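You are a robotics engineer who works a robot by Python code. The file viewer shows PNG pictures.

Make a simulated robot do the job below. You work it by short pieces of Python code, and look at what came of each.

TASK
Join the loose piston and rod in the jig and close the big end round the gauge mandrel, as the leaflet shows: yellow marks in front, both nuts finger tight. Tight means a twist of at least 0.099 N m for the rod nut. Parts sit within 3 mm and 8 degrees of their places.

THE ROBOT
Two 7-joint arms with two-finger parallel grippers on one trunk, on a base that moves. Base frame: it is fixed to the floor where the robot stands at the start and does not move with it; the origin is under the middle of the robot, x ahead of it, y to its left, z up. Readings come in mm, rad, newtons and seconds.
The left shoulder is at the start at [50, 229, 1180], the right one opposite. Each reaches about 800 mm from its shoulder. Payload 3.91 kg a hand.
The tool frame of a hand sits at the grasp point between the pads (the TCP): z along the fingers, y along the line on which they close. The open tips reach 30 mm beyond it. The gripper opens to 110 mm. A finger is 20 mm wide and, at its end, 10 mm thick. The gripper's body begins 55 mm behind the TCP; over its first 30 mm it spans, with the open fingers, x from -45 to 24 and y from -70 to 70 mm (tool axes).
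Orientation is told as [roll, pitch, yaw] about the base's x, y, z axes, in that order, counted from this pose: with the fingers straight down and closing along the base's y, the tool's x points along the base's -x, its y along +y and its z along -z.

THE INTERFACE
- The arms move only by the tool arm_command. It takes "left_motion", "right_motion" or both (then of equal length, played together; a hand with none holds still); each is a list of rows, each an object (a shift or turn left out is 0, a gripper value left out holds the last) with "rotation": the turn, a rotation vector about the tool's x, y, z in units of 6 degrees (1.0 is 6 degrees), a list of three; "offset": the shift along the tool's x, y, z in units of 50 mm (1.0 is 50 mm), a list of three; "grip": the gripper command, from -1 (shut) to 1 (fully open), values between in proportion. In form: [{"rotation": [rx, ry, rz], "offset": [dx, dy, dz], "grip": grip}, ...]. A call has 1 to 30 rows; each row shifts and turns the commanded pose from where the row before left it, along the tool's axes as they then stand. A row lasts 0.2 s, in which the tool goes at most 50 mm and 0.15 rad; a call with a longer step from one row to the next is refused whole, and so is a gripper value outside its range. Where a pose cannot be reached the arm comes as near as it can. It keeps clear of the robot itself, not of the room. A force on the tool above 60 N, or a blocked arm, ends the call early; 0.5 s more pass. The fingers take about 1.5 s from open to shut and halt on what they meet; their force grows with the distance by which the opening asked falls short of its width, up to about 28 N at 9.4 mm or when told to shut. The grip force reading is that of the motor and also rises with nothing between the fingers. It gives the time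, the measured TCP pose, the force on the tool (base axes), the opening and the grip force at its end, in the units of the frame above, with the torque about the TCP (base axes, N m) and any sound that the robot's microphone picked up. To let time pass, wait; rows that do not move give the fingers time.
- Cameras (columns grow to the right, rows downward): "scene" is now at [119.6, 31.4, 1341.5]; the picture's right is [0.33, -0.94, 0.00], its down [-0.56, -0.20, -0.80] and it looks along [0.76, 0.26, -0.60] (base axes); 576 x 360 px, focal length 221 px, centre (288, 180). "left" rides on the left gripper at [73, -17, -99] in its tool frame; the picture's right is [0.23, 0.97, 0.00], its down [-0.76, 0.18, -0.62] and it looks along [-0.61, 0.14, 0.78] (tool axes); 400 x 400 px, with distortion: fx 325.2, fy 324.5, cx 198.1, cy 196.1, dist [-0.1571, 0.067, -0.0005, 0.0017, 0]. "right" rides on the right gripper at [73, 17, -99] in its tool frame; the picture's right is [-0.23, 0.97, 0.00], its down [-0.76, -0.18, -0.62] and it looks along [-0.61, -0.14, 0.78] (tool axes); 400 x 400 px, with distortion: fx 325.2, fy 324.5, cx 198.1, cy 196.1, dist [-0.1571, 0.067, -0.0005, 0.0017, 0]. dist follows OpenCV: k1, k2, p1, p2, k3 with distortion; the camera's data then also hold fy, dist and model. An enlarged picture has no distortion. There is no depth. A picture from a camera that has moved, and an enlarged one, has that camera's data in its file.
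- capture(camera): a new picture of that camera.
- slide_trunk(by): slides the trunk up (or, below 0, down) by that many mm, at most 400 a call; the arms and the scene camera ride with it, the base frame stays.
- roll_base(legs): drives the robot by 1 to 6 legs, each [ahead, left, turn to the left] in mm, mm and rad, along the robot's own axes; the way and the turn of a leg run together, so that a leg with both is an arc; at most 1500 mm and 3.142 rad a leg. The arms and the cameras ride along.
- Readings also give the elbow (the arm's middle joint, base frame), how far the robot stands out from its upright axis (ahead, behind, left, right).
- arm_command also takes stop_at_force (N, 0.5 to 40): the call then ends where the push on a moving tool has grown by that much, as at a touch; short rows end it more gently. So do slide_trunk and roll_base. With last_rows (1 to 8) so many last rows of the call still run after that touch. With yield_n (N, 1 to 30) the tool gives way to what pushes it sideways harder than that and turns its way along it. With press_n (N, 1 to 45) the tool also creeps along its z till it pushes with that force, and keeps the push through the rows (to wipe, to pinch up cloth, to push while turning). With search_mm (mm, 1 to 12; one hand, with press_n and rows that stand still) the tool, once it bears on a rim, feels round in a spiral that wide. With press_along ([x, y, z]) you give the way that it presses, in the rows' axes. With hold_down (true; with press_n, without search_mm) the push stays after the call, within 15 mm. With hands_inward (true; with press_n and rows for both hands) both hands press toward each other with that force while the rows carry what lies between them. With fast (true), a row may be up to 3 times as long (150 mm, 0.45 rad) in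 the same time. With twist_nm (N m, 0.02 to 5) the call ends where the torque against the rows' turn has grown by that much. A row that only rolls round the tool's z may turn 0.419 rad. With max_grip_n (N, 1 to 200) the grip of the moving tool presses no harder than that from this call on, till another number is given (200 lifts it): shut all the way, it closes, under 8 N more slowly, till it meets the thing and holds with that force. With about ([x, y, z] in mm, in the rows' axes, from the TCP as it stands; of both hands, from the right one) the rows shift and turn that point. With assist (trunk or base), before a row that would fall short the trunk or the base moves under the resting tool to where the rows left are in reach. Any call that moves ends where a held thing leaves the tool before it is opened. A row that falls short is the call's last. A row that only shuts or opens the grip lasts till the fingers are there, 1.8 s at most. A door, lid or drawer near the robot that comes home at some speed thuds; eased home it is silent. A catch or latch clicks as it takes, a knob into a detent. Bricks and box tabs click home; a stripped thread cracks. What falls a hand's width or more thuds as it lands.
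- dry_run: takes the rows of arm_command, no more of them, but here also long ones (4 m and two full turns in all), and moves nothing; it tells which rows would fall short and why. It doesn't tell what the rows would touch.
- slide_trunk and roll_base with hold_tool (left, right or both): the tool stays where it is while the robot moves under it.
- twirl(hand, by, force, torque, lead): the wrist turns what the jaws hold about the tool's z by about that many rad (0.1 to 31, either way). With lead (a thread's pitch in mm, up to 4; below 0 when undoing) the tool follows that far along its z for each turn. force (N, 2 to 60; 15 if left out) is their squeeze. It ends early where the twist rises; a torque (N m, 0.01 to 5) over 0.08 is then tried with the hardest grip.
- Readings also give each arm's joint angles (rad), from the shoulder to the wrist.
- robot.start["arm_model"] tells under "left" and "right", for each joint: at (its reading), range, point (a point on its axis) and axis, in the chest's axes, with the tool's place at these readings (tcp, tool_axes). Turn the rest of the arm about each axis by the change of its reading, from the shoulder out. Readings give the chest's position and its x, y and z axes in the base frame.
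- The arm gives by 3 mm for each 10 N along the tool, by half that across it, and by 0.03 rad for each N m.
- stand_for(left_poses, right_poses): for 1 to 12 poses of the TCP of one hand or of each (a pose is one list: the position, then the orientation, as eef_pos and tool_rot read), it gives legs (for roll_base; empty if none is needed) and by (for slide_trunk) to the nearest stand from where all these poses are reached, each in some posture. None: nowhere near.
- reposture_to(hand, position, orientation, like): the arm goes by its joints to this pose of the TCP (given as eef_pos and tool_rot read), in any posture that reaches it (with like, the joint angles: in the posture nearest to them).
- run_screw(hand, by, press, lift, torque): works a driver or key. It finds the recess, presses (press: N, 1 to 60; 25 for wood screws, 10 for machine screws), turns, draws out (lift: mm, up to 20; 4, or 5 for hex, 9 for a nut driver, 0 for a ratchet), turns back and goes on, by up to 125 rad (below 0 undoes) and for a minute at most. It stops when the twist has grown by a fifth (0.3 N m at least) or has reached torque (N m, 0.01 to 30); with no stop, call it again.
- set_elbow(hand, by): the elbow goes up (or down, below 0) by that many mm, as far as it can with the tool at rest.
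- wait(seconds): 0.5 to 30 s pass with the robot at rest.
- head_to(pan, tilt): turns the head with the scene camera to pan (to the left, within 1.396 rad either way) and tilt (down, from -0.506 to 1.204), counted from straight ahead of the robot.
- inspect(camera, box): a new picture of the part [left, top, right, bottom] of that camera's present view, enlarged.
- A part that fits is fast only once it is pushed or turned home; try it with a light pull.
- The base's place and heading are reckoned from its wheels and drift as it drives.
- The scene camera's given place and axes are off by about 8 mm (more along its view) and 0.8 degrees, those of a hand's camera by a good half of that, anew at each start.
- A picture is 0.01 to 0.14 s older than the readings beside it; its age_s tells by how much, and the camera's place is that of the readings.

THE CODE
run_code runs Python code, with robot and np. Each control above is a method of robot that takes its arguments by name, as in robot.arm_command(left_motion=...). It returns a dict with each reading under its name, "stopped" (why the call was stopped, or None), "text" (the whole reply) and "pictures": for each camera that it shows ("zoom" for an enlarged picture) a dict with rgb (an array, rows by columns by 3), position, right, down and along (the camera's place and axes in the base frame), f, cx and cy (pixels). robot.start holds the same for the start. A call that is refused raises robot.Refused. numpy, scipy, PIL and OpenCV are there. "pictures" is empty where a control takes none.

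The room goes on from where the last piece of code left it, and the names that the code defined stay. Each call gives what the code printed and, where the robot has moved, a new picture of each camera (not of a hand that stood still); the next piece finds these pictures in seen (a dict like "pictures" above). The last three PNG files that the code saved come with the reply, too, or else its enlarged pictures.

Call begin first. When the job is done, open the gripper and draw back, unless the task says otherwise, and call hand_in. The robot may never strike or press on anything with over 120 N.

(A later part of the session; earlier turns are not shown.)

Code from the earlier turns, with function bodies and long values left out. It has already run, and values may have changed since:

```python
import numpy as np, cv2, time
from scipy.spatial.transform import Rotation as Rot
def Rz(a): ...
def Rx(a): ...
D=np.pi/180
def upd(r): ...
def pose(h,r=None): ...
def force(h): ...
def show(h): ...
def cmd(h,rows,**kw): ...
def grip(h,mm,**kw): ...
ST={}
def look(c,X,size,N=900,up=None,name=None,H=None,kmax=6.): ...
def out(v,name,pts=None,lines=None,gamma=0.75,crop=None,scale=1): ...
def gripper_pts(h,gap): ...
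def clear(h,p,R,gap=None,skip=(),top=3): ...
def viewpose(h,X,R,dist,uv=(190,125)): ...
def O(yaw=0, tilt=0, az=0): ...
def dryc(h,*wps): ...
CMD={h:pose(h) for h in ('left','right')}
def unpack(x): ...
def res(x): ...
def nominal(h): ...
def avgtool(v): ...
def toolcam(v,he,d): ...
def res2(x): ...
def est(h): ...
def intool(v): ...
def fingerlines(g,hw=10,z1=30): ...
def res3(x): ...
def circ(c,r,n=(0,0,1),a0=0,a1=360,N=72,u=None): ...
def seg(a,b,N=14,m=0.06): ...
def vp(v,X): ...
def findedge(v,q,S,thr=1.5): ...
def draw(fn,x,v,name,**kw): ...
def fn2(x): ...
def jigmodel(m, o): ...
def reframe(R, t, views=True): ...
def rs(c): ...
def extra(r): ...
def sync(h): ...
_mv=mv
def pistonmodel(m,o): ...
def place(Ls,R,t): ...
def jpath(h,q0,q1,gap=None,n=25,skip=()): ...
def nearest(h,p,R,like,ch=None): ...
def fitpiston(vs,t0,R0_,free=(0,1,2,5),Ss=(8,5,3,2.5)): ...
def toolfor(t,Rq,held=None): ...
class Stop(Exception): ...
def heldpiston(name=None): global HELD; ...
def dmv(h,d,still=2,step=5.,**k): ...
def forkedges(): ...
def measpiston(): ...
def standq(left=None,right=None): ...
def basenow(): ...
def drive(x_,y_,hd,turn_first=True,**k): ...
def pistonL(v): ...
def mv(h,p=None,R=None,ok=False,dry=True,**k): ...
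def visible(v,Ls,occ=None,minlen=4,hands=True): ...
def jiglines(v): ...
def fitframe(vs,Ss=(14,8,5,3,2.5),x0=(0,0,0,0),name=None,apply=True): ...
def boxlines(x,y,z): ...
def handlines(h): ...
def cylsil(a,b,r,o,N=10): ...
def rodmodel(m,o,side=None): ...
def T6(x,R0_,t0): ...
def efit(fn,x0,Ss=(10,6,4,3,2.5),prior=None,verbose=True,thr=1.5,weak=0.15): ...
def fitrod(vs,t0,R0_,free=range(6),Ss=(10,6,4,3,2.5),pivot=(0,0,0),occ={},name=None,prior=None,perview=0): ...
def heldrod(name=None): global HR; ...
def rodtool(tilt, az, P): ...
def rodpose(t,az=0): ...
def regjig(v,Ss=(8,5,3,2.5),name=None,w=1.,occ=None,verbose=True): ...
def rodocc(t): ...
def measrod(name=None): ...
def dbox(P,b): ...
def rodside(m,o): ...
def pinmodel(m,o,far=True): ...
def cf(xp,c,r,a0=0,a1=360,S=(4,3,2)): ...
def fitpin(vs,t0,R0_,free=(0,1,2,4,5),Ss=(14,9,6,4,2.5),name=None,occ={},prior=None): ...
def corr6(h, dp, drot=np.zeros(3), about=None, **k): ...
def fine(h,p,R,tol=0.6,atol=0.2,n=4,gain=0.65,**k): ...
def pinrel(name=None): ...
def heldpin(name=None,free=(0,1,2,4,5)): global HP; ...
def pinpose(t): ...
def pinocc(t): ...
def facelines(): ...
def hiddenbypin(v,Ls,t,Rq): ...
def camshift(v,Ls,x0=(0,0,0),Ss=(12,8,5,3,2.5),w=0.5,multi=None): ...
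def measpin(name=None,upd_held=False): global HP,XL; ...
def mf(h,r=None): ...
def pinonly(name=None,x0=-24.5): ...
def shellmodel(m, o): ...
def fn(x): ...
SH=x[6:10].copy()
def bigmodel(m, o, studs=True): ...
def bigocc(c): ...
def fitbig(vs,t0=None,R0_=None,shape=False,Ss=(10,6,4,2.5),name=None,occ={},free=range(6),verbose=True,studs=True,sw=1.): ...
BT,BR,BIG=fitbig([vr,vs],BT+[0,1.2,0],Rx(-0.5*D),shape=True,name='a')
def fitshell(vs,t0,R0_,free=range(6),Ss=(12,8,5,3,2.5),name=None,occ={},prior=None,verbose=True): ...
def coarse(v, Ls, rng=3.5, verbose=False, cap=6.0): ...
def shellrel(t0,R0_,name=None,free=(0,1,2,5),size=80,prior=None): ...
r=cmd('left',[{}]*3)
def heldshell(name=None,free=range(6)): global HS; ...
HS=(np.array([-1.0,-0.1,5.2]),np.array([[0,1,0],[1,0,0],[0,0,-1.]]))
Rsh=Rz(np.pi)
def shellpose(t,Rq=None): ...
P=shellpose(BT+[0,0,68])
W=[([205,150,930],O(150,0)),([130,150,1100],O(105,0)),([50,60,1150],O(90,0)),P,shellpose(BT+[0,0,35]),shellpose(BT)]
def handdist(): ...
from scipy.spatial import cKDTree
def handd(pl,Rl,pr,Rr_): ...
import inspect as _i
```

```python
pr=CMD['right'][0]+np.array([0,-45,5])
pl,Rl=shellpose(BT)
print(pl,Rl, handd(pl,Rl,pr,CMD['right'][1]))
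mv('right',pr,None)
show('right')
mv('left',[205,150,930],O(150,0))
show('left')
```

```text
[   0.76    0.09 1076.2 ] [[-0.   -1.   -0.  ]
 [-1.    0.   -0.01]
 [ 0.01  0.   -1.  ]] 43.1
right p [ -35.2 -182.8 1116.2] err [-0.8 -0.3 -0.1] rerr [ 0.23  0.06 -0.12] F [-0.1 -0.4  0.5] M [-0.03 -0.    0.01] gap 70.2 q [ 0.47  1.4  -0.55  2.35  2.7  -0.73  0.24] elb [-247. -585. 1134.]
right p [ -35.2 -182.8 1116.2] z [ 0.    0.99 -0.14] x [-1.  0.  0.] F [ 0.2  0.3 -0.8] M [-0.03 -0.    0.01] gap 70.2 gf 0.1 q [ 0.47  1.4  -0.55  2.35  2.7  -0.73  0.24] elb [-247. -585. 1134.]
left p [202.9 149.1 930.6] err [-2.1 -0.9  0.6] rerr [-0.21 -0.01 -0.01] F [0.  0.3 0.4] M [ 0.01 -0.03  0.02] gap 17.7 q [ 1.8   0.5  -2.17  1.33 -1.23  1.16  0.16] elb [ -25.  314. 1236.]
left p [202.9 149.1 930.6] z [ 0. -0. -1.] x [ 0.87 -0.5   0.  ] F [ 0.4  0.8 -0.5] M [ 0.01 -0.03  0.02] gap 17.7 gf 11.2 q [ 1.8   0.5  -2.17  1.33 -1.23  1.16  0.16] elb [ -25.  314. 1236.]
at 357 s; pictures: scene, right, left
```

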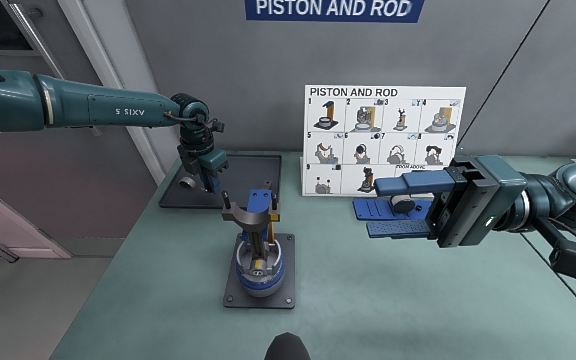

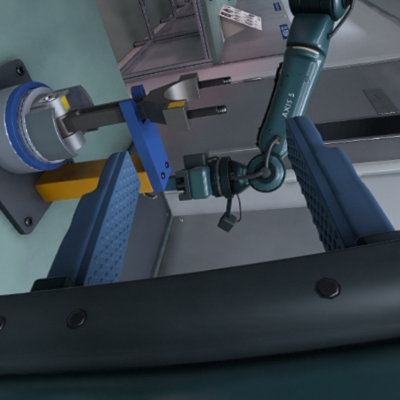

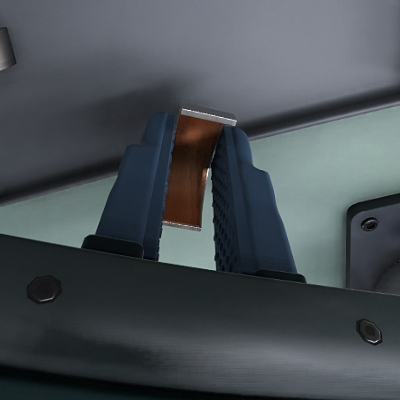

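```python
mv('left',[130,150,1100],O(105,0))
mv('left',[50,60,1150],O(90,0))
p,R=shellpose(BT+[0,0,68])
mv('left',p,R)
show('left')
heldshell('hs')
print(HS)
```

```text
left p [ 129.7  150.  1100.4] err [-0.3 -0.   0.4] rerr [-0.16  0.14  0.19] F [-0.3  0.  -0. ] M [ 0.04 -0.01 -0.01] gap 17.7 q [ 2.15  0.69 -2.03  1.66 -1.14  1.48 -0.47] elb [ -85.  359. 1308.]
left p [  51.7   60.7 1149.8] err [ 1.7  0.7 -0.2] rerr [ 0.17  0.06 -0.05] F [-0.2 -0.7 -0.1] M [-0.01  0.01  0.02] gap 17.7 q [ 2.26  0.57 -1.88  1.85 -1.    1.51 -0.41] elb [ -82.  329. 1348.]
left p [   1.2    1.1 1145. ] err [0.5 1.  0.8] rerr [ 0.22 -0.05  0.22] F [-0.1 -0.5  0.1] M [ 0.   -0.03 -0.04] gap 17.7 q [ 2.28  0.44 -1.82  1.94 -0.94  1.42 -0.2 ] elb [ -75.  292. 1368.]
left p [   1.2    1.1 1145. ] z [-0. -0. -1.] x [ 0. -1.  0.] F [ 0.7 -0.8 -0.5] M [ 0.   -0.03 -0.04] gap 17.7 gf 10.9 q [ 2.28  0.44 -1.82  1.94 -0.94  1.42 -0.2 ] elb [ -75.  292. 1368.]
   coarse [0.09 0.27 0.16] 2.18 1.02
   fit n 93 of 97 median px 0.22 inl 0.91
   shell at [   0.75    1.82 1140.39] in tool [-1.14 -0.2   4.62] axis in tool [0. 1. 0.] up in tool [-0.01  0.   -1.  ]
   gap 17.7 gf 10.9
(array([-1.14, -0.2 ,  4.62]), array([[ 0.  ,  1.  , -0.01],
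       [ 1.  , -0.  ,  0.  ],
       [ 0.  , -0.01, -1.  ]]))
at 362 s; pictures: scene, left, hs0.png
```

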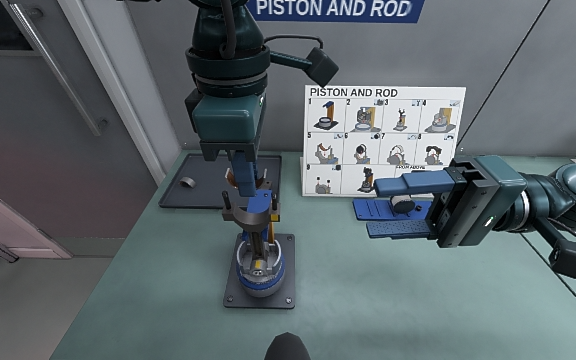

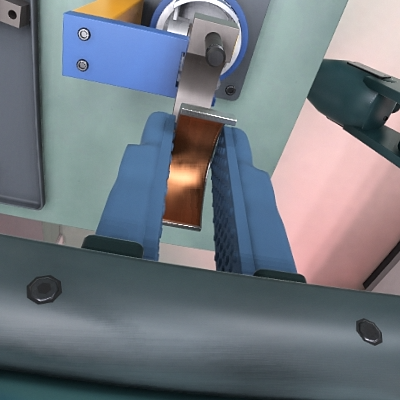

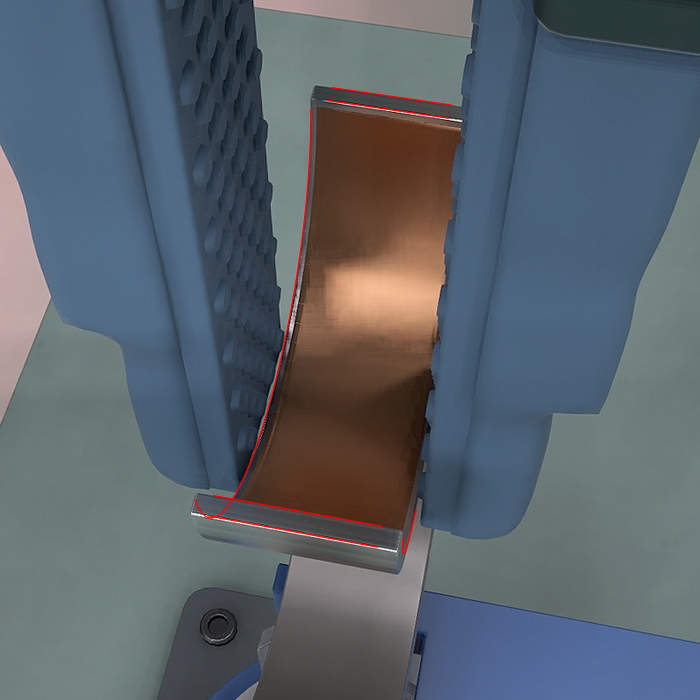

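```python
p,R=shellpose(BT+[0,0,30])
mv('left',p,R,stop_at_force=4)
def meas_shell(name='sb'):
    p,R=est('left'); t0=p+R@HS[0]; R0=R@HS[1]
    vl=look('left',BT+[0,-10,0],110,N=800,name=name+'L')
    vr=look('right',BT+[0,0,5],110,N=800,name=name+'R')
    vs=look('scene',BT+[0,0,5],130,N=700,name=name+'S')
    return vl,vr,vs,t0,R0
vl,vr,vs,t0,R0=meas_shell()
for v,n in((vl,'L'),(vr,'R'),(vs,'S')):
    Ls=place(bigmodel(BIG,BR.T@(v['position']-BT)),BR,BT)+place(shellmodel(SH,R0.T@(v['position']-t0)),R0,t0)
    out(v,'o'+n,lines=Ls)
```

```text
left p [   0.4   -0.  1106.1] err [-0.3  0.1  0.5] rerr [-0.1  -0.22 -0.16] F [-0.4  0.3  0.3] M [ 0.01 -0.02 -0.01] gap 17.7 q [ 2.22  0.43 -1.87  2.   -1.02  1.35 -0.17] elb [ -61.  290. 1350.]
at 364 s; pictures: scene, left, oL.png, oR.png, oS.png
```

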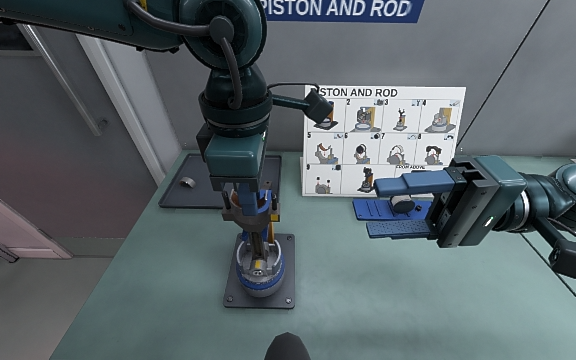

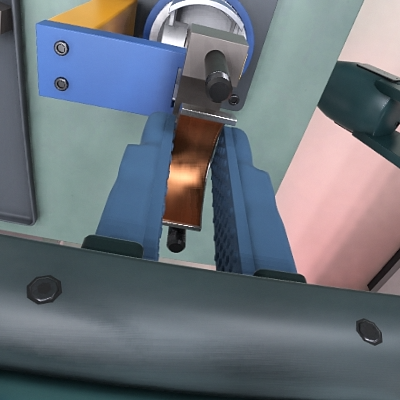

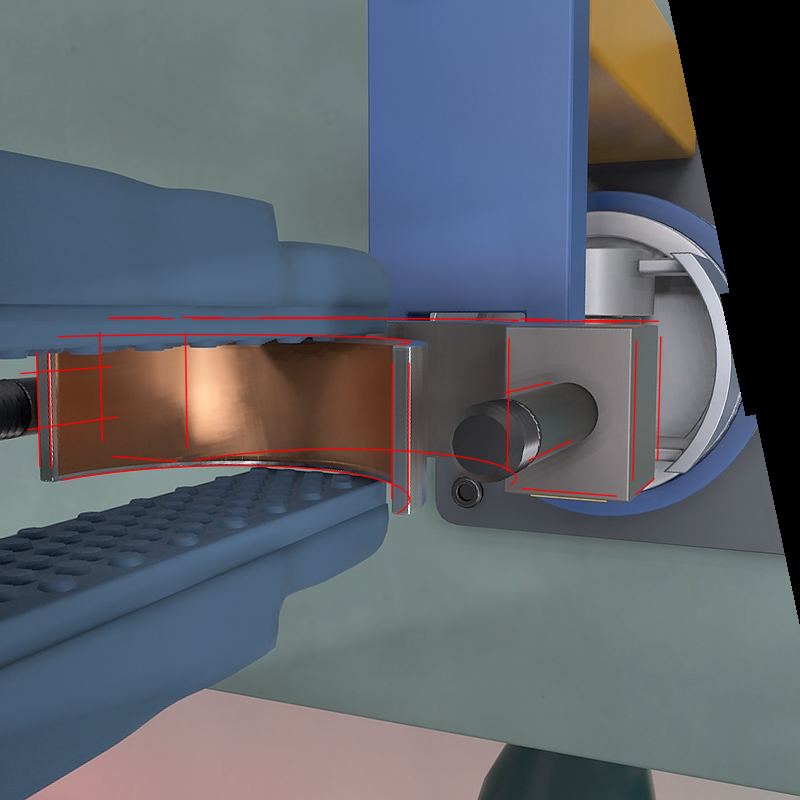

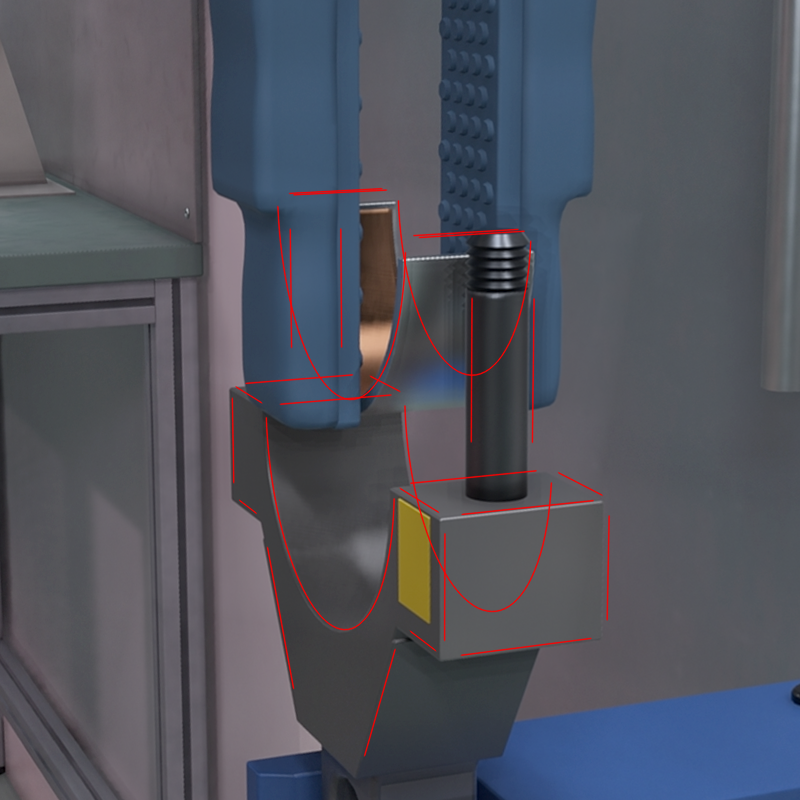

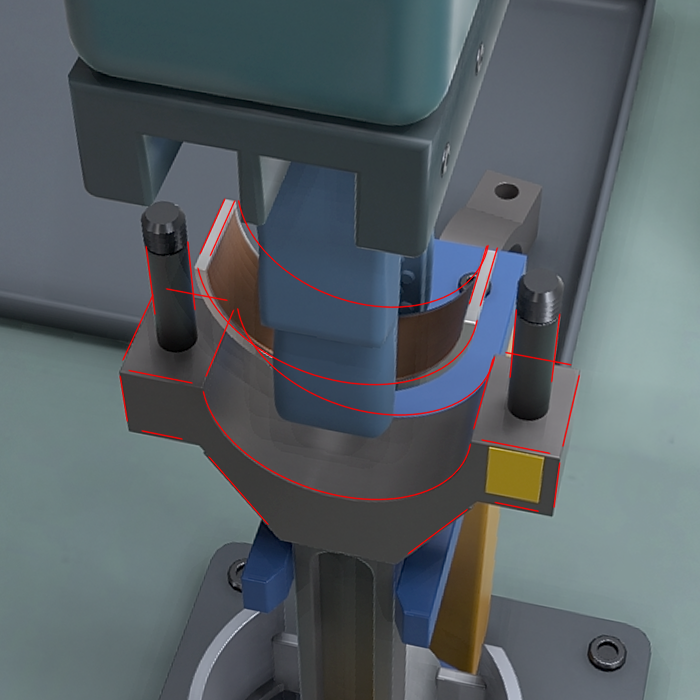

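```python
print(SH, t0, Rot.from_matrix(R0@Rsh.T).as_rotvec()/D)
for v in (vl,vr,vs):
    print(v['cam'], v['position'], v['along'])
    t,R,m=fitbig([v],free=[0,1,2],Ss=(8,5,3,2.5))
```

```text
[24.97 23.09  8.95  0.16] [   0.8     1.26 1102.25] [-0.49 -0.12 -0.37]
(v, Ls, x0=(0, 0, 0), Ss=(12, 8, 5, 3, 2.5), w=0.5, multi=None)
left [  13.18  -63.89 1195.83] [-0.09  0.4  -0.91]
   fit n 170 of 203 median px 0.56 inl 0.64
   big end at [   0.19    1.51 1070.86] rot [-0.45  0.11 -0.16] 
right [-111.74 -279.39 1142.92] [ 0.36  0.91 -0.22]
   fit n 165 of 190 median px 0.31 inl 0.88
   big end at [   1.27    3.54 1069.73] rot [-0.45  0.11 -0.16] 
scene [-210.48  -53.58 1321.86] [ 0.64  0.17 -0.75]
   fit n 201 of 208 median px 0.25 inl 0.93
   big end at [   0.63    1.03 1070.41] rot [-0.45  0.11 -0.16]
at 364 s; pictures: none, as the robot has not moved
```

```python
def regbig(v,occ={},w=1.0):
    Ls=visible(v,place(bigmodel(BIG,BR.T@(v['position']-BT)),BR,BT),dict(bigocc(BT),**occ))
    x=camshift(v,Ls,w=w,Ss=(8,5,3,2.5)); print('   reg',v['cam'],x); return x
for v in (vl,vr,vs): regbig(v)
for v,n in((vl,'L'),(vr,'R'),(vs,'S')):
    Ls=place(shellmodel(SH,R0.T@(v['position']-t0)),R0,t0)
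    print(n,len(Ls),[len(L) for L in visible(v,Ls,bigocc(BT))])
out(vr,'oR',lines=place(bigmodel(BIG,BR.T@(vr['position']-BT)),BR,BT)+place(shellmodel(SH,R0.T@(vr['position']-t0)),R0,t0),crop=(250,130,650,530),scale=2)
out(vr,'oR2',crop=(250,130,650,530),scale=2)
out(vs,'oS',lines=place(bigmodel(BIG,BR.T@(vs['position']-BT)),BR,BT)+place(shellmodel(SH,R0.T@(vs['position']-t0)),R0,t0),crop=(110,150,610,550),scale=2)
```

```text
reg left [ 0.66 -0.45  0.09]
   reg right [-0.28 -2.15  1.14]
   reg scene [0.23 0.03 0.56]
L 6 [10, 10, 44, 9, 9, 15]
R 6 [5, 6, 25, 16]
S 6 [10, 10, 14, 5, 15]
at 364 s; pictures: oR.png, oR2.png, oS.png
```

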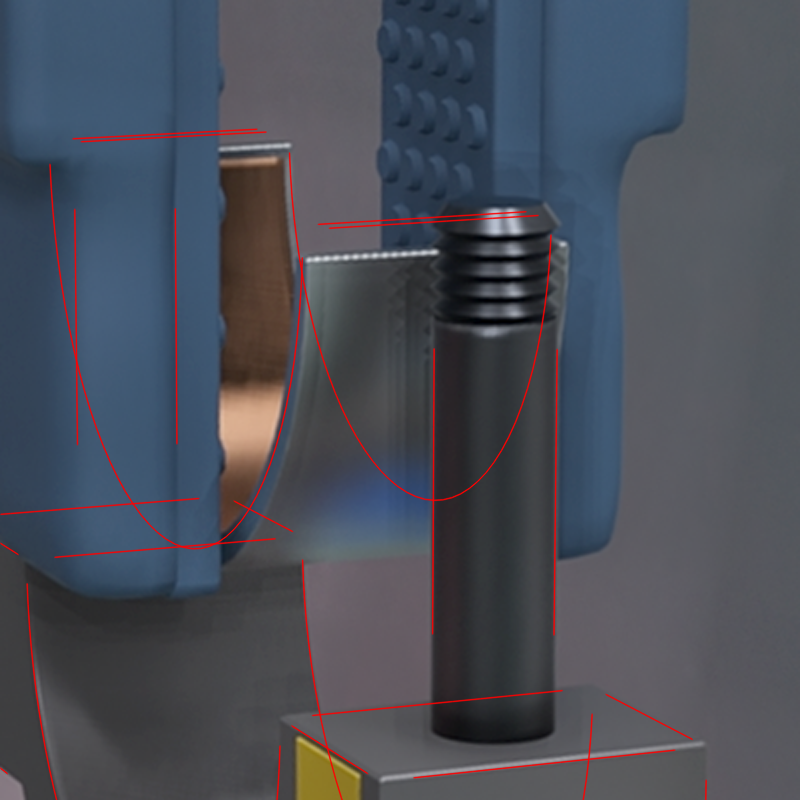

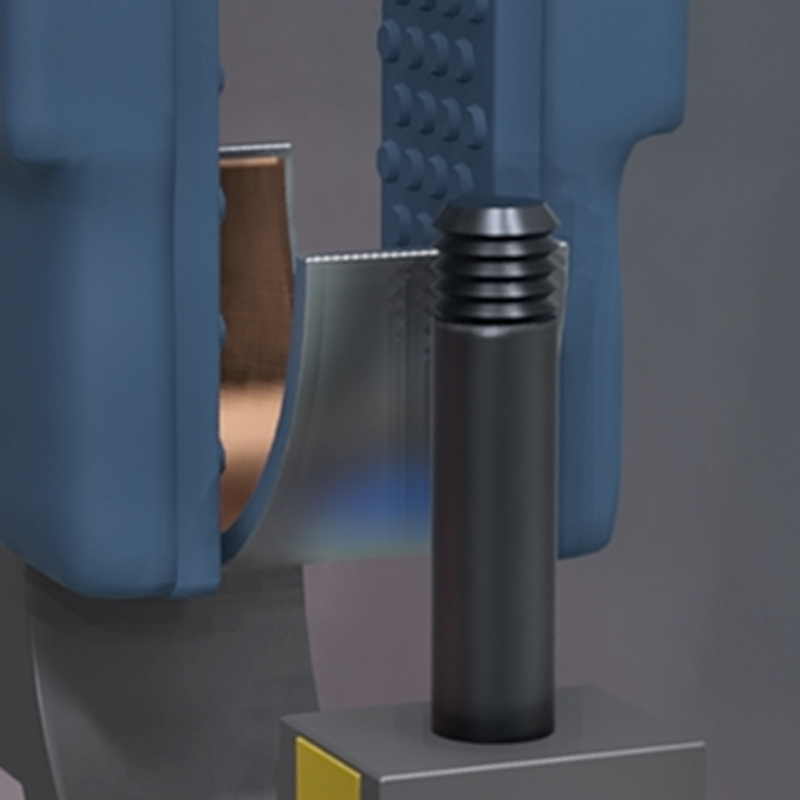

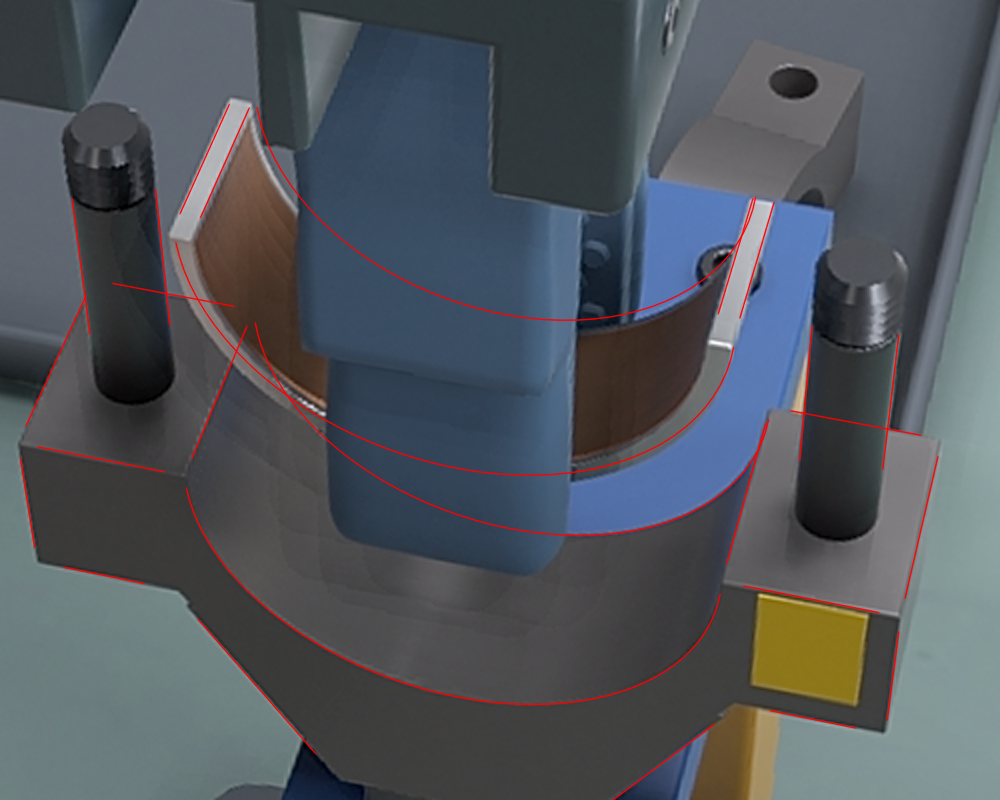

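```python
t1,R1=fitshell([vl,vr,vs],t0+[0,0.4,-1.5],Rx(1.2*D)@R0,Ss=(8,5,3,2.5),occ=bigocc(BT),name='j')
print(t1-BT, Rot.from_matrix(R1@(BR@Rsh).T).as_rotvec()/D)
p,R=est('left'); print(p, R.T@(t1-p))
```

```text
fit n 180 of 202 median px 0.42 inl 0.64
[ 0.33  0.74 29.68] [ 1.37 -0.14 -0.17]
[ -40.22    0.27 1164.85] [ -1.46 -64.29 -41.23]
at 364 s; pictures: j0.png, j1.png, j2.png
```

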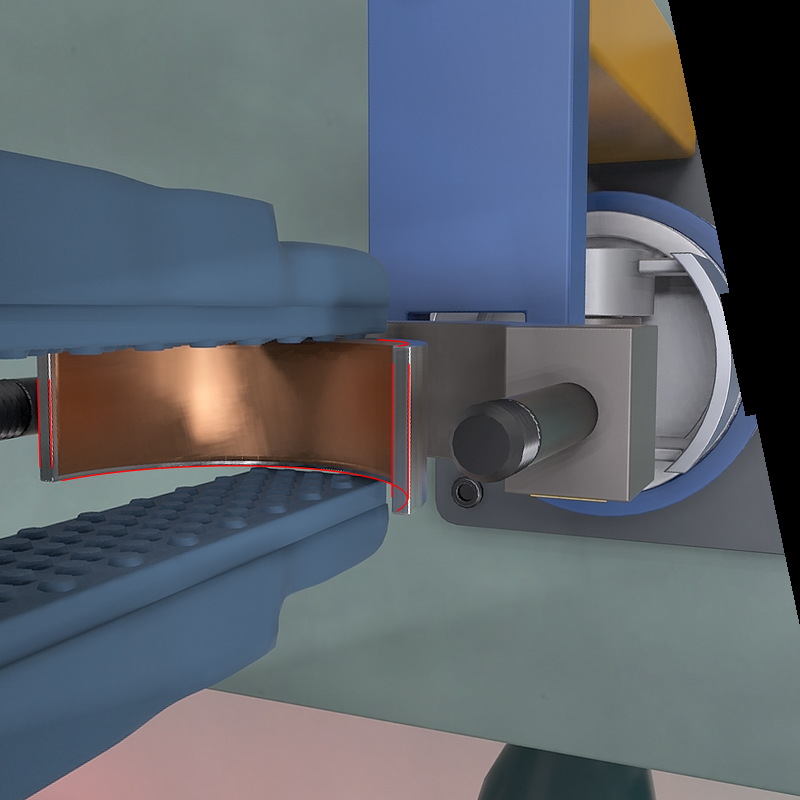

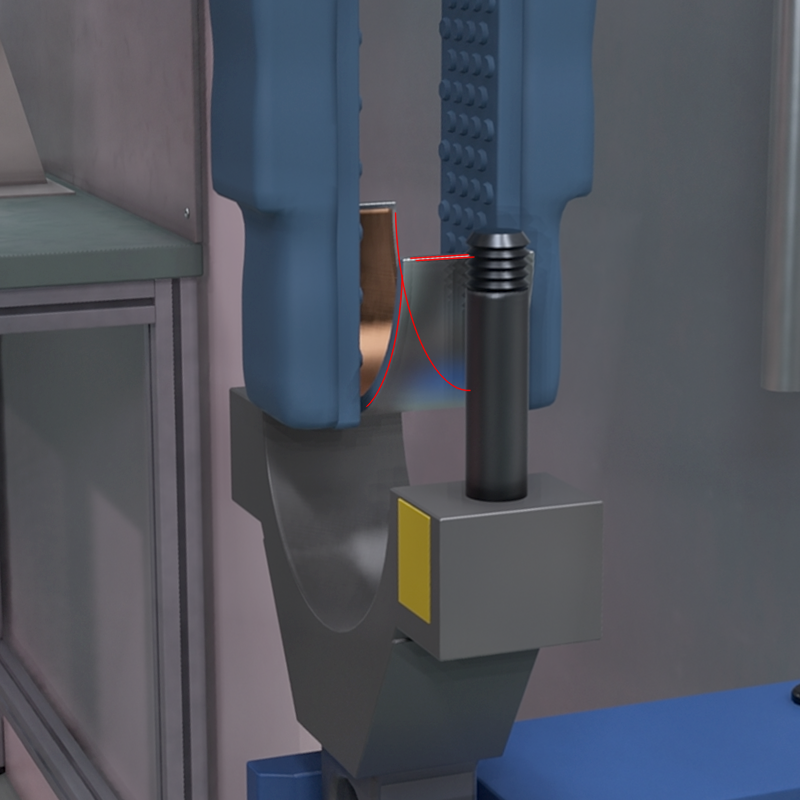

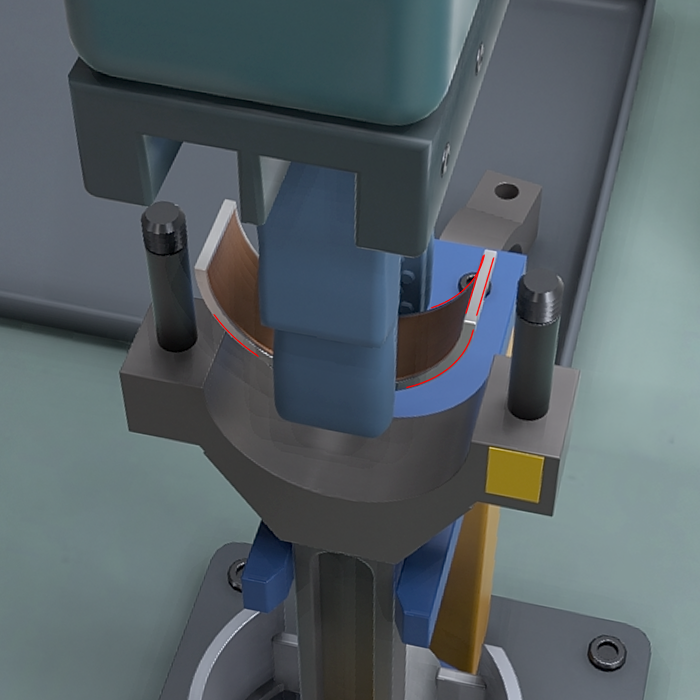

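```python
import types, dis
def gl(code):
    s=set(i.argval for i in dis.get_instructions(code) if i.opname in('LOAD_GLOBAL','LOAD_NAME'))
    for c in code.co_consts:
        if isinstance(c,types.CodeType): s|=gl(c)
    return s
G=globals(); use={}
for n,f in list(G.items()):
    if isinstance(f,types.FunctionType) and f.__globals__ is G:
        for g in gl(f.__code__):
            if g in G and not callable(G[g]) and not isinstance(G[g],types.ModuleType): use.setdefault(g,[]).append(n)
for k,v_ in sorted(use.items()): print(k,v_[:12])
```

```text
AM ['fk', 'ikall', 'nearest']
BIG ['fitbig', 'regbig']
BR ['fitbig', 'shellpose', 'regbig']
BT ['fitbig', 'meas_shell', 'regbig']
CAL ['corr']
CMD ['mv', 'dryc', 'repost', 'calview', 'reframe', 'sync', '_mv', 'fine', 'dmv', 'drive', 'visible', 'corr6']
CV ['calview', 'nominal']
D ['mkrows', 'goto', 'O', 'circ', '_mv', 'fine', 'fitpiston', 'heldpiston', 'regjig', 'fitframe', 'heldrod', 'rodtool']
ENV ['clear']
FO ['res3']
FR ['toT', 'toB', 'pose', 'basepose', 'force', 'moment', 'camT', 'chest', 'reframe', '_mv', 'basenow', 'mf']
FV ['res3']
GAP ['res3']
HE ['viewpose', 'toolcam', 'avgtool', 'res3']
HELD ['toolfor', 'heldpiston', 'measpiston']
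HP ['heldpin', 'pinpose', 'measpin']
HR ['heldrod', 'rodpose', 'measrod']
HS ['heldshell', 'shellpose', 'meas_shell']
HT ['look']
I3 ['pinpose', 'measpin', 'pinonly']
JC ['calview']
JIG ['forkedges', 'jiglines']
JP ['rs']
LOG ['_mv']
OB ['unpack', 'res', 'res2']
OCC ['visible', 'measpin', 'pinonly']
PIN ['fitpin', 'measpin', 'pinonly']
PIS ['fitpiston', 'measpiston', 'pistonL', 'jiglines', 'facelines', 'measpin', 'pinonly']
PIXOFF ['look']
PN ['pistonL', 'jiglines']
PR ['pinrel']
PT ['pinrel']
PZ ['facelines', 'measpin', 'pinonly']
R0 ['pose', 'basepose', 'O']
RING ['fn2']
ROD ['fitrod', 'measrod']
Rs ['fn']
Rsh ['shellpose']
SH ['f', 'fitshell', 'shellrel']
ST ['upd', 'pose', 'force', 'moment', 'show', 'grip', 'look', 'clear', 'chest', 'calview', '_mv', 'fine']
VIEWS ['look', 'res', 'nominal', 'res2', 'fn2', 'reframe']
XL ['measpin']
cen ['fn']
names ['unpack']
robot ['zoom', 'extra', 'cmd', 'dry', 'look', 'mv', 'dryc', 'repost', 'est', '_mv', 'standq', 'drive']
so ['rs']
th ['tf', 'bt']
v ['rs', 'cf']
vs ['fn']
at 364 s; pictures: none, as the robot has not moved
```

```python
R0=np.diag([-1.,1,-1])
print(pose('left')); print(O(90,0).round(3)); print(CMD['left'])
import copy
_CONST={k:copy.deepcopy(globals()[k]) for k in ['R0','D','I3','Rsh','HT','PIXOFF']}
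def guard():
    for k,v_ in _CONST.items():
        a=globals()[k]
        assert repr(a)==repr(v_),('overwritten',k)
if '_cmd0' not in globals():
    _cmd0=cmd
    def cmd(*a,**k):
        guard(); return _cmd0(*a,**k)
guard()
p,R=est('left'); print(p, R.T@(t1-p), (R.T@R1).round(3))
```

```text
(array([   0.39,   -0.03, 1106.1 ]), array([[-0.01, -1.  , -0.  ],
       [-1.  ,  0.01,  0.  ],
       [-0.  ,  0.  , -1.  ]]))
[[-0. -1.  0.]
 [-1.  0.  0.]
 [ 0.  0. -1.]]
(array([   0.67,   -0.11, 1105.6 ]), array([[-0.  , -1.  , -0.01],
       [-1.  ,  0.  ,  0.  ],
       [-0.  ,  0.01, -1.  ]]))
[   0.59    0.1  1106.86] [-1.68 -0.59  6.2 ] [[ 0.    1.    0.01]
 [ 1.   -0.    0.  ]
 [ 0.    0.01 -1.  ]]
at 364 s; pictures: none, as the robot has not moved
```

```python
HS=(R.T@(t1-p),R.T@R1)
pc,Rc=CMD['left']
dR=Rx(-1.0*D)
pn=t1+dR@(pc-t1)+np.array([-0.2,-0.6,-21.5])
mv('left',pn,dR@Rc,stop_at_force=3)
def meas_shell2(name='j'):
    p,R=est('left'); ta=p+R@HS[0]; Ra=R@HS[1]
    vv=[look('left',BT+[0,-10,0],110,N=800),look('right',BT+[0,0,5],110,N=800),look('scene',BT+[0,0,5],130,N=700)]
    for v_ in vv: regbig(v_)
    tb,Rb=fitshell(vv,ta,Ra,Ss=(8,5,3,2.5),occ=bigocc(BT),name=name)
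    print('   pred',ta-BT,'shell rel',tb-BT, Rot.from_matrix(Rb@(BR@Rsh).T).as_rotvec()/D); return tb,Rb,vv
tb,Rb,vv=meas_shell2()
```

```text
left p [   0.7   -0.5 1085.2] err [0.2 0.1 1.1] rerr [ 0.22 -0.22  0.13] F [ 0.2 -0.3 -0.1] M [0.02 0.   0.01] gap 17.7 q [ 2.19  0.43 -1.89  2.03 -1.07  1.3  -0.14] elb [ -59.  288. 1342.]
   reg left [ 0.53  0.09 -0.18]
   reg right [-0.31 -2.33  0.91]
   reg scene [ 0.02 -0.09  0.62]
   fit n 147 of 155 median px 0.42 inl 0.72
   pred [-0.13 -0.03  7.96] shell rel [-0.56  0.21  8.01] [ 0.88 -0.45  0.78]
at 365 s; pictures: scene, left, j0.png, j1.png, j2.png
```

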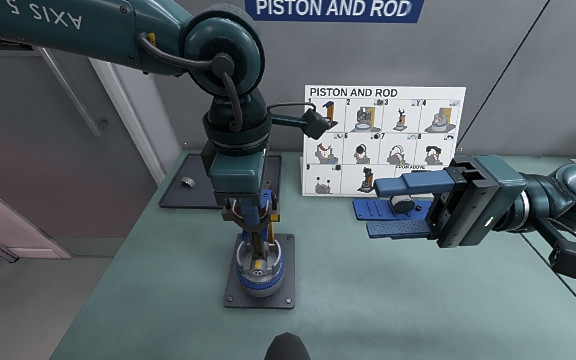

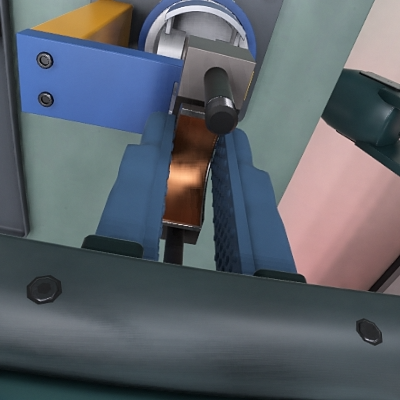

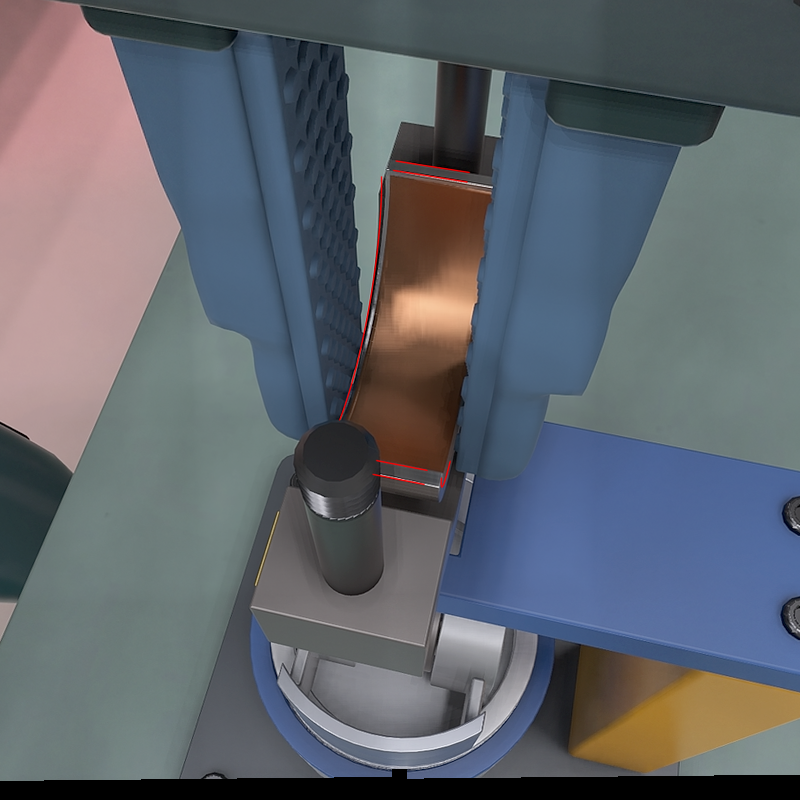

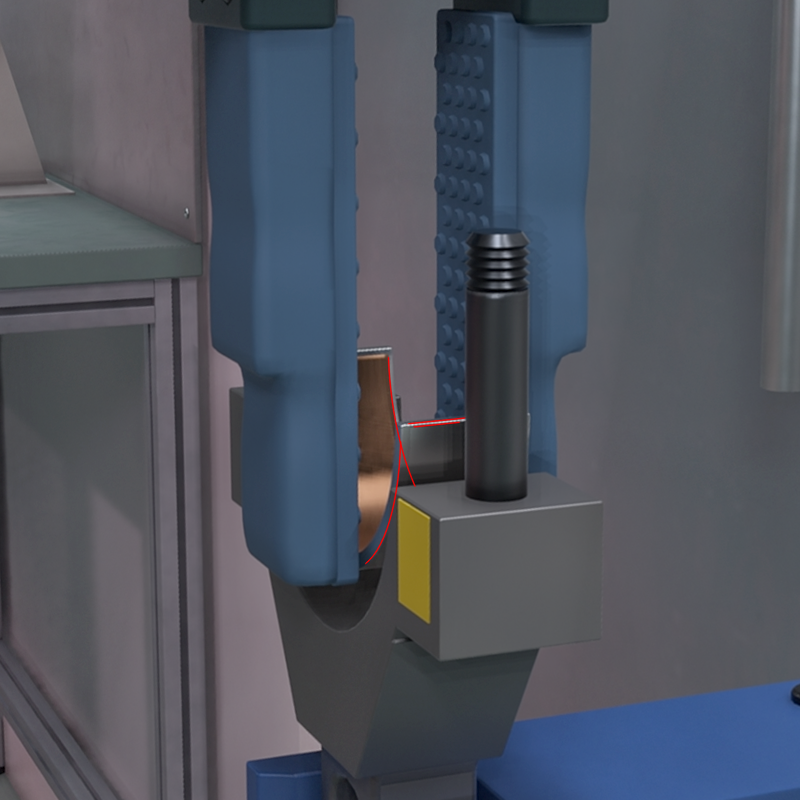

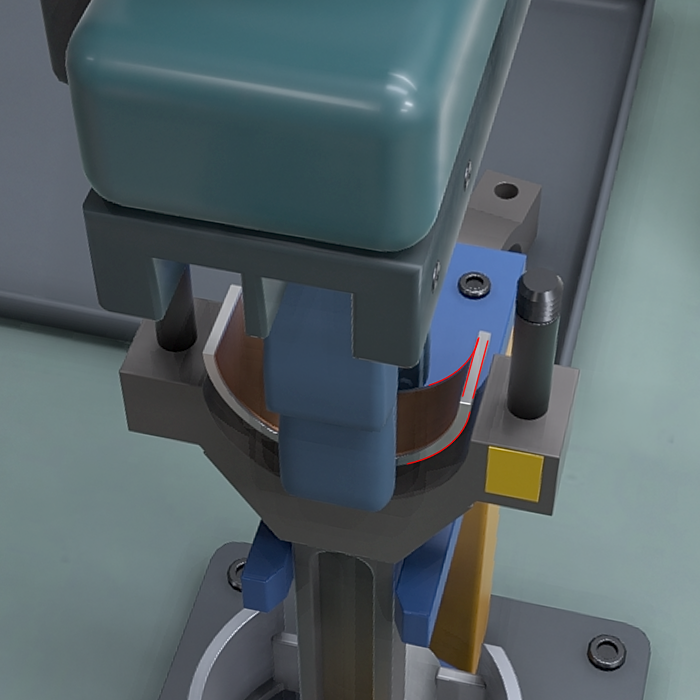

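```python
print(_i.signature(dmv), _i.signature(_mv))
r=dmv('left',[0.3,0,-9],step=1.0,stop_at_force=2.5,ok=True)
print(r['stopped'])
upd(robot.wait(seconds=0.5)); show('left')
tb,Rb,vv=meas_shell2()
```

```text
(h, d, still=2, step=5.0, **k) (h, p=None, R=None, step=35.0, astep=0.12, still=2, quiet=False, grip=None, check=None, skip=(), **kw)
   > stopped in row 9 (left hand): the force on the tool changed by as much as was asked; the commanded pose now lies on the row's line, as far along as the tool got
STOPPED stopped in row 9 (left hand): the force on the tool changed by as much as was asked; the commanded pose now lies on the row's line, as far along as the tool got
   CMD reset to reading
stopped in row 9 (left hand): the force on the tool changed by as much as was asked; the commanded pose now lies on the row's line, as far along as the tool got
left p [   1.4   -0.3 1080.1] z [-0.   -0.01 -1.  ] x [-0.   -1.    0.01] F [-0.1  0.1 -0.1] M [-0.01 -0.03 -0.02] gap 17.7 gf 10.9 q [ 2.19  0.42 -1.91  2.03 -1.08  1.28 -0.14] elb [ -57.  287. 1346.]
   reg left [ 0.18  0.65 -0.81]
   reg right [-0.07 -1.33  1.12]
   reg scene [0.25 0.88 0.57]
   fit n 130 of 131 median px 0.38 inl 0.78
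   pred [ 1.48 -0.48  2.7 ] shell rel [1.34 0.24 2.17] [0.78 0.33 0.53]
at 368 s; pictures: scene, left, j0.png, j1.png, j2.png
```

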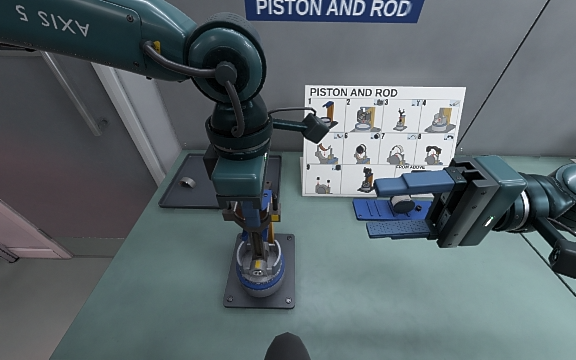

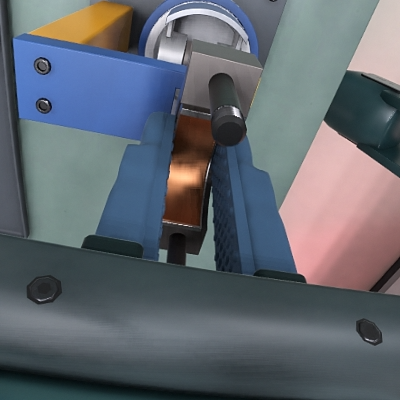

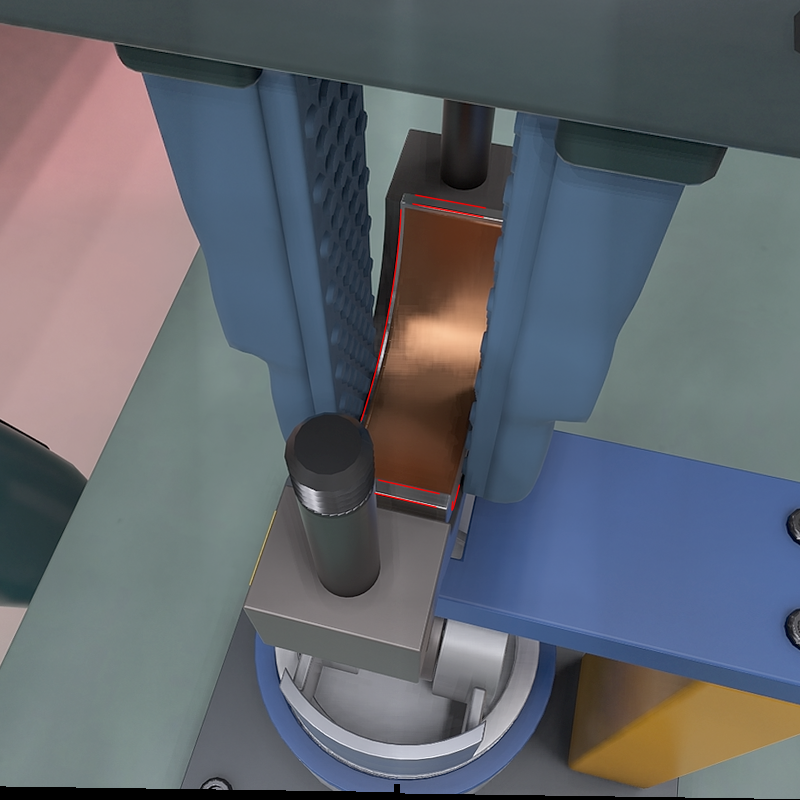

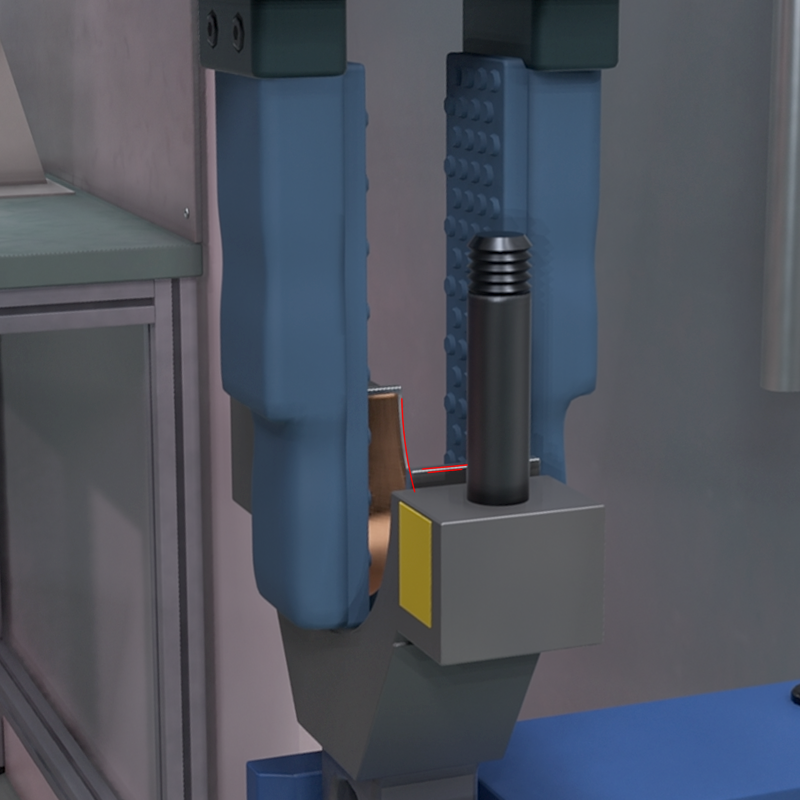

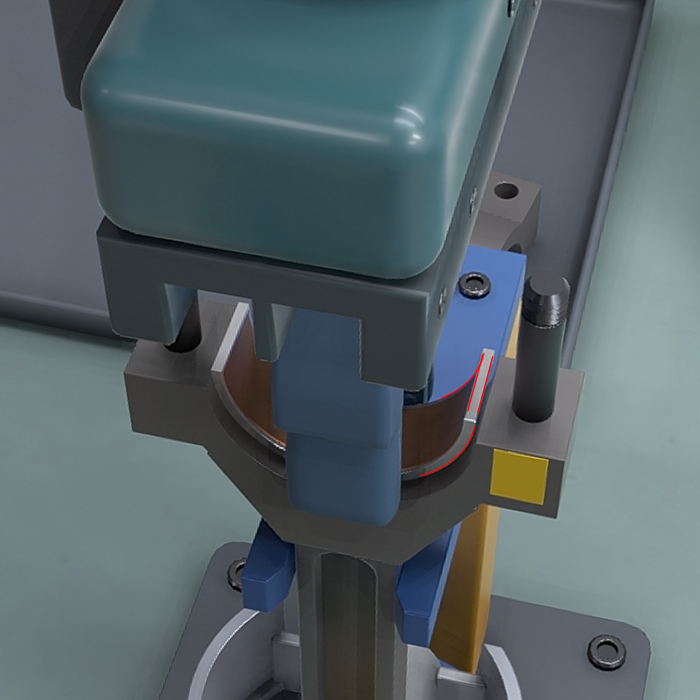

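```python
r=dmv('left',[-1.1,0,0.2],step=1.0)
def meas_shell3(name=None):
    p,R=est('left'); ta=p+R@HS[0]; Ra=R@HS[1]
    vv=[look('left',BT+[0,-10,0],110,N=800),look('right',BT+[0,0,5],110,N=800),look('scene',BT+[0,0,5],130,N=700)]
    for v_ in vv: regbig(v_)
    tb,Rb=fitshell(vv,ta,Ra,Ss=(8,5,3,2.5),occ=bigocc(BT),name=name)
    print('   pred',ta-BT,'shell rel',tb-BT, Rot.from_matrix(Rb@(BR@Rsh).T).as_rotvec()/D); return tb,Rb,vv
tb,Rb,vv=meas_shell3()
out(vv[1],'oR',crop=(200,330,650,720),scale=2)
```

```text
reg left [ 0.6   0.87 -0.82]
   reg right [-0.25 -0.76  1.27]
   reg scene [ 0.53  1.65 -0.18]
   fit n 149 of 153 median px 0.45 inl 0.79
   pred [-1.08 -0.88  2.9 ] shell rel [-1.61  0.16  2.34] [ 0.51 -1.06  0.22]
at 369 s; pictures: scene, oR.png
```

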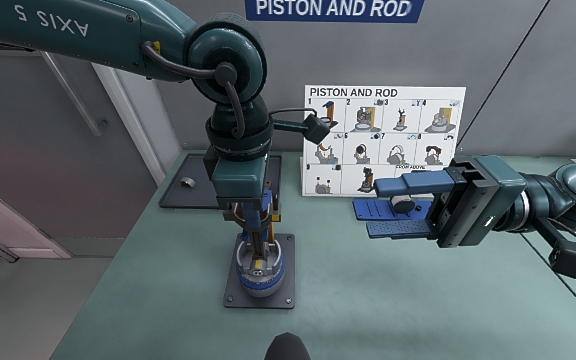

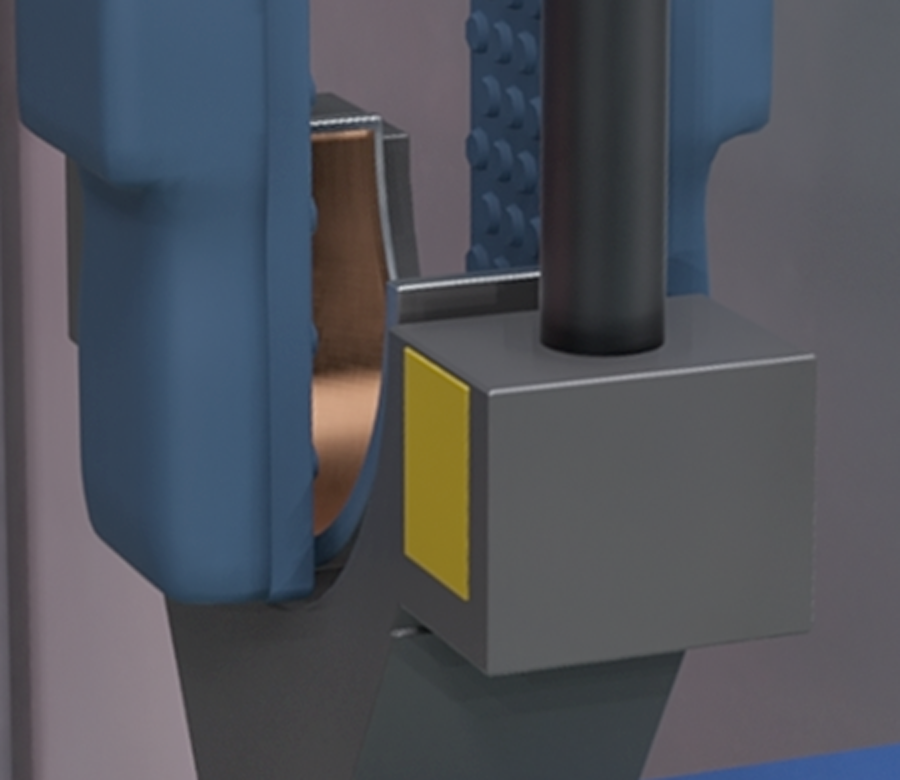

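```python
print(CMD['left'][0], pose('left')[0])
r=dmv('left',[0.9,0.2,0.0],step=1.0)
tb,Rb,vv=meas_shell3(); show('left')
```

```text
[   0.63   -1.06 1080.1 ] [  -0.03   -1.16 1080.  ]
   reg left [ 0.73  0.97 -0.66]
   reg right [-0.21 -0.66  1.24]
   reg scene [ 0.59  1.65 -0.24]
   fit n 130 of 134 median px 0.45 inl 0.8
   pred [ 0.96 -0.92  2.71] shell rel [0.85 0.2  2.33] [ 0.59 -0.71 -0.17]
left p [   1.8   -0.2 1080.4] z [-0.   -0.01 -1.  ] x [-0.   -1.    0.01] F [ 0.8 -0.5  1. ] M [-0.03 -0.02 -0.01] gap 17.7 gf 11.1 q [ 2.18  0.42 -1.91  2.03 -1.08  1.28 -0.14] elb [ -57.  284. 1344.]
at 369 s; pictures: scene, 2618_zoom.png, 2619_zoom.png, 2620_zoom.png
```

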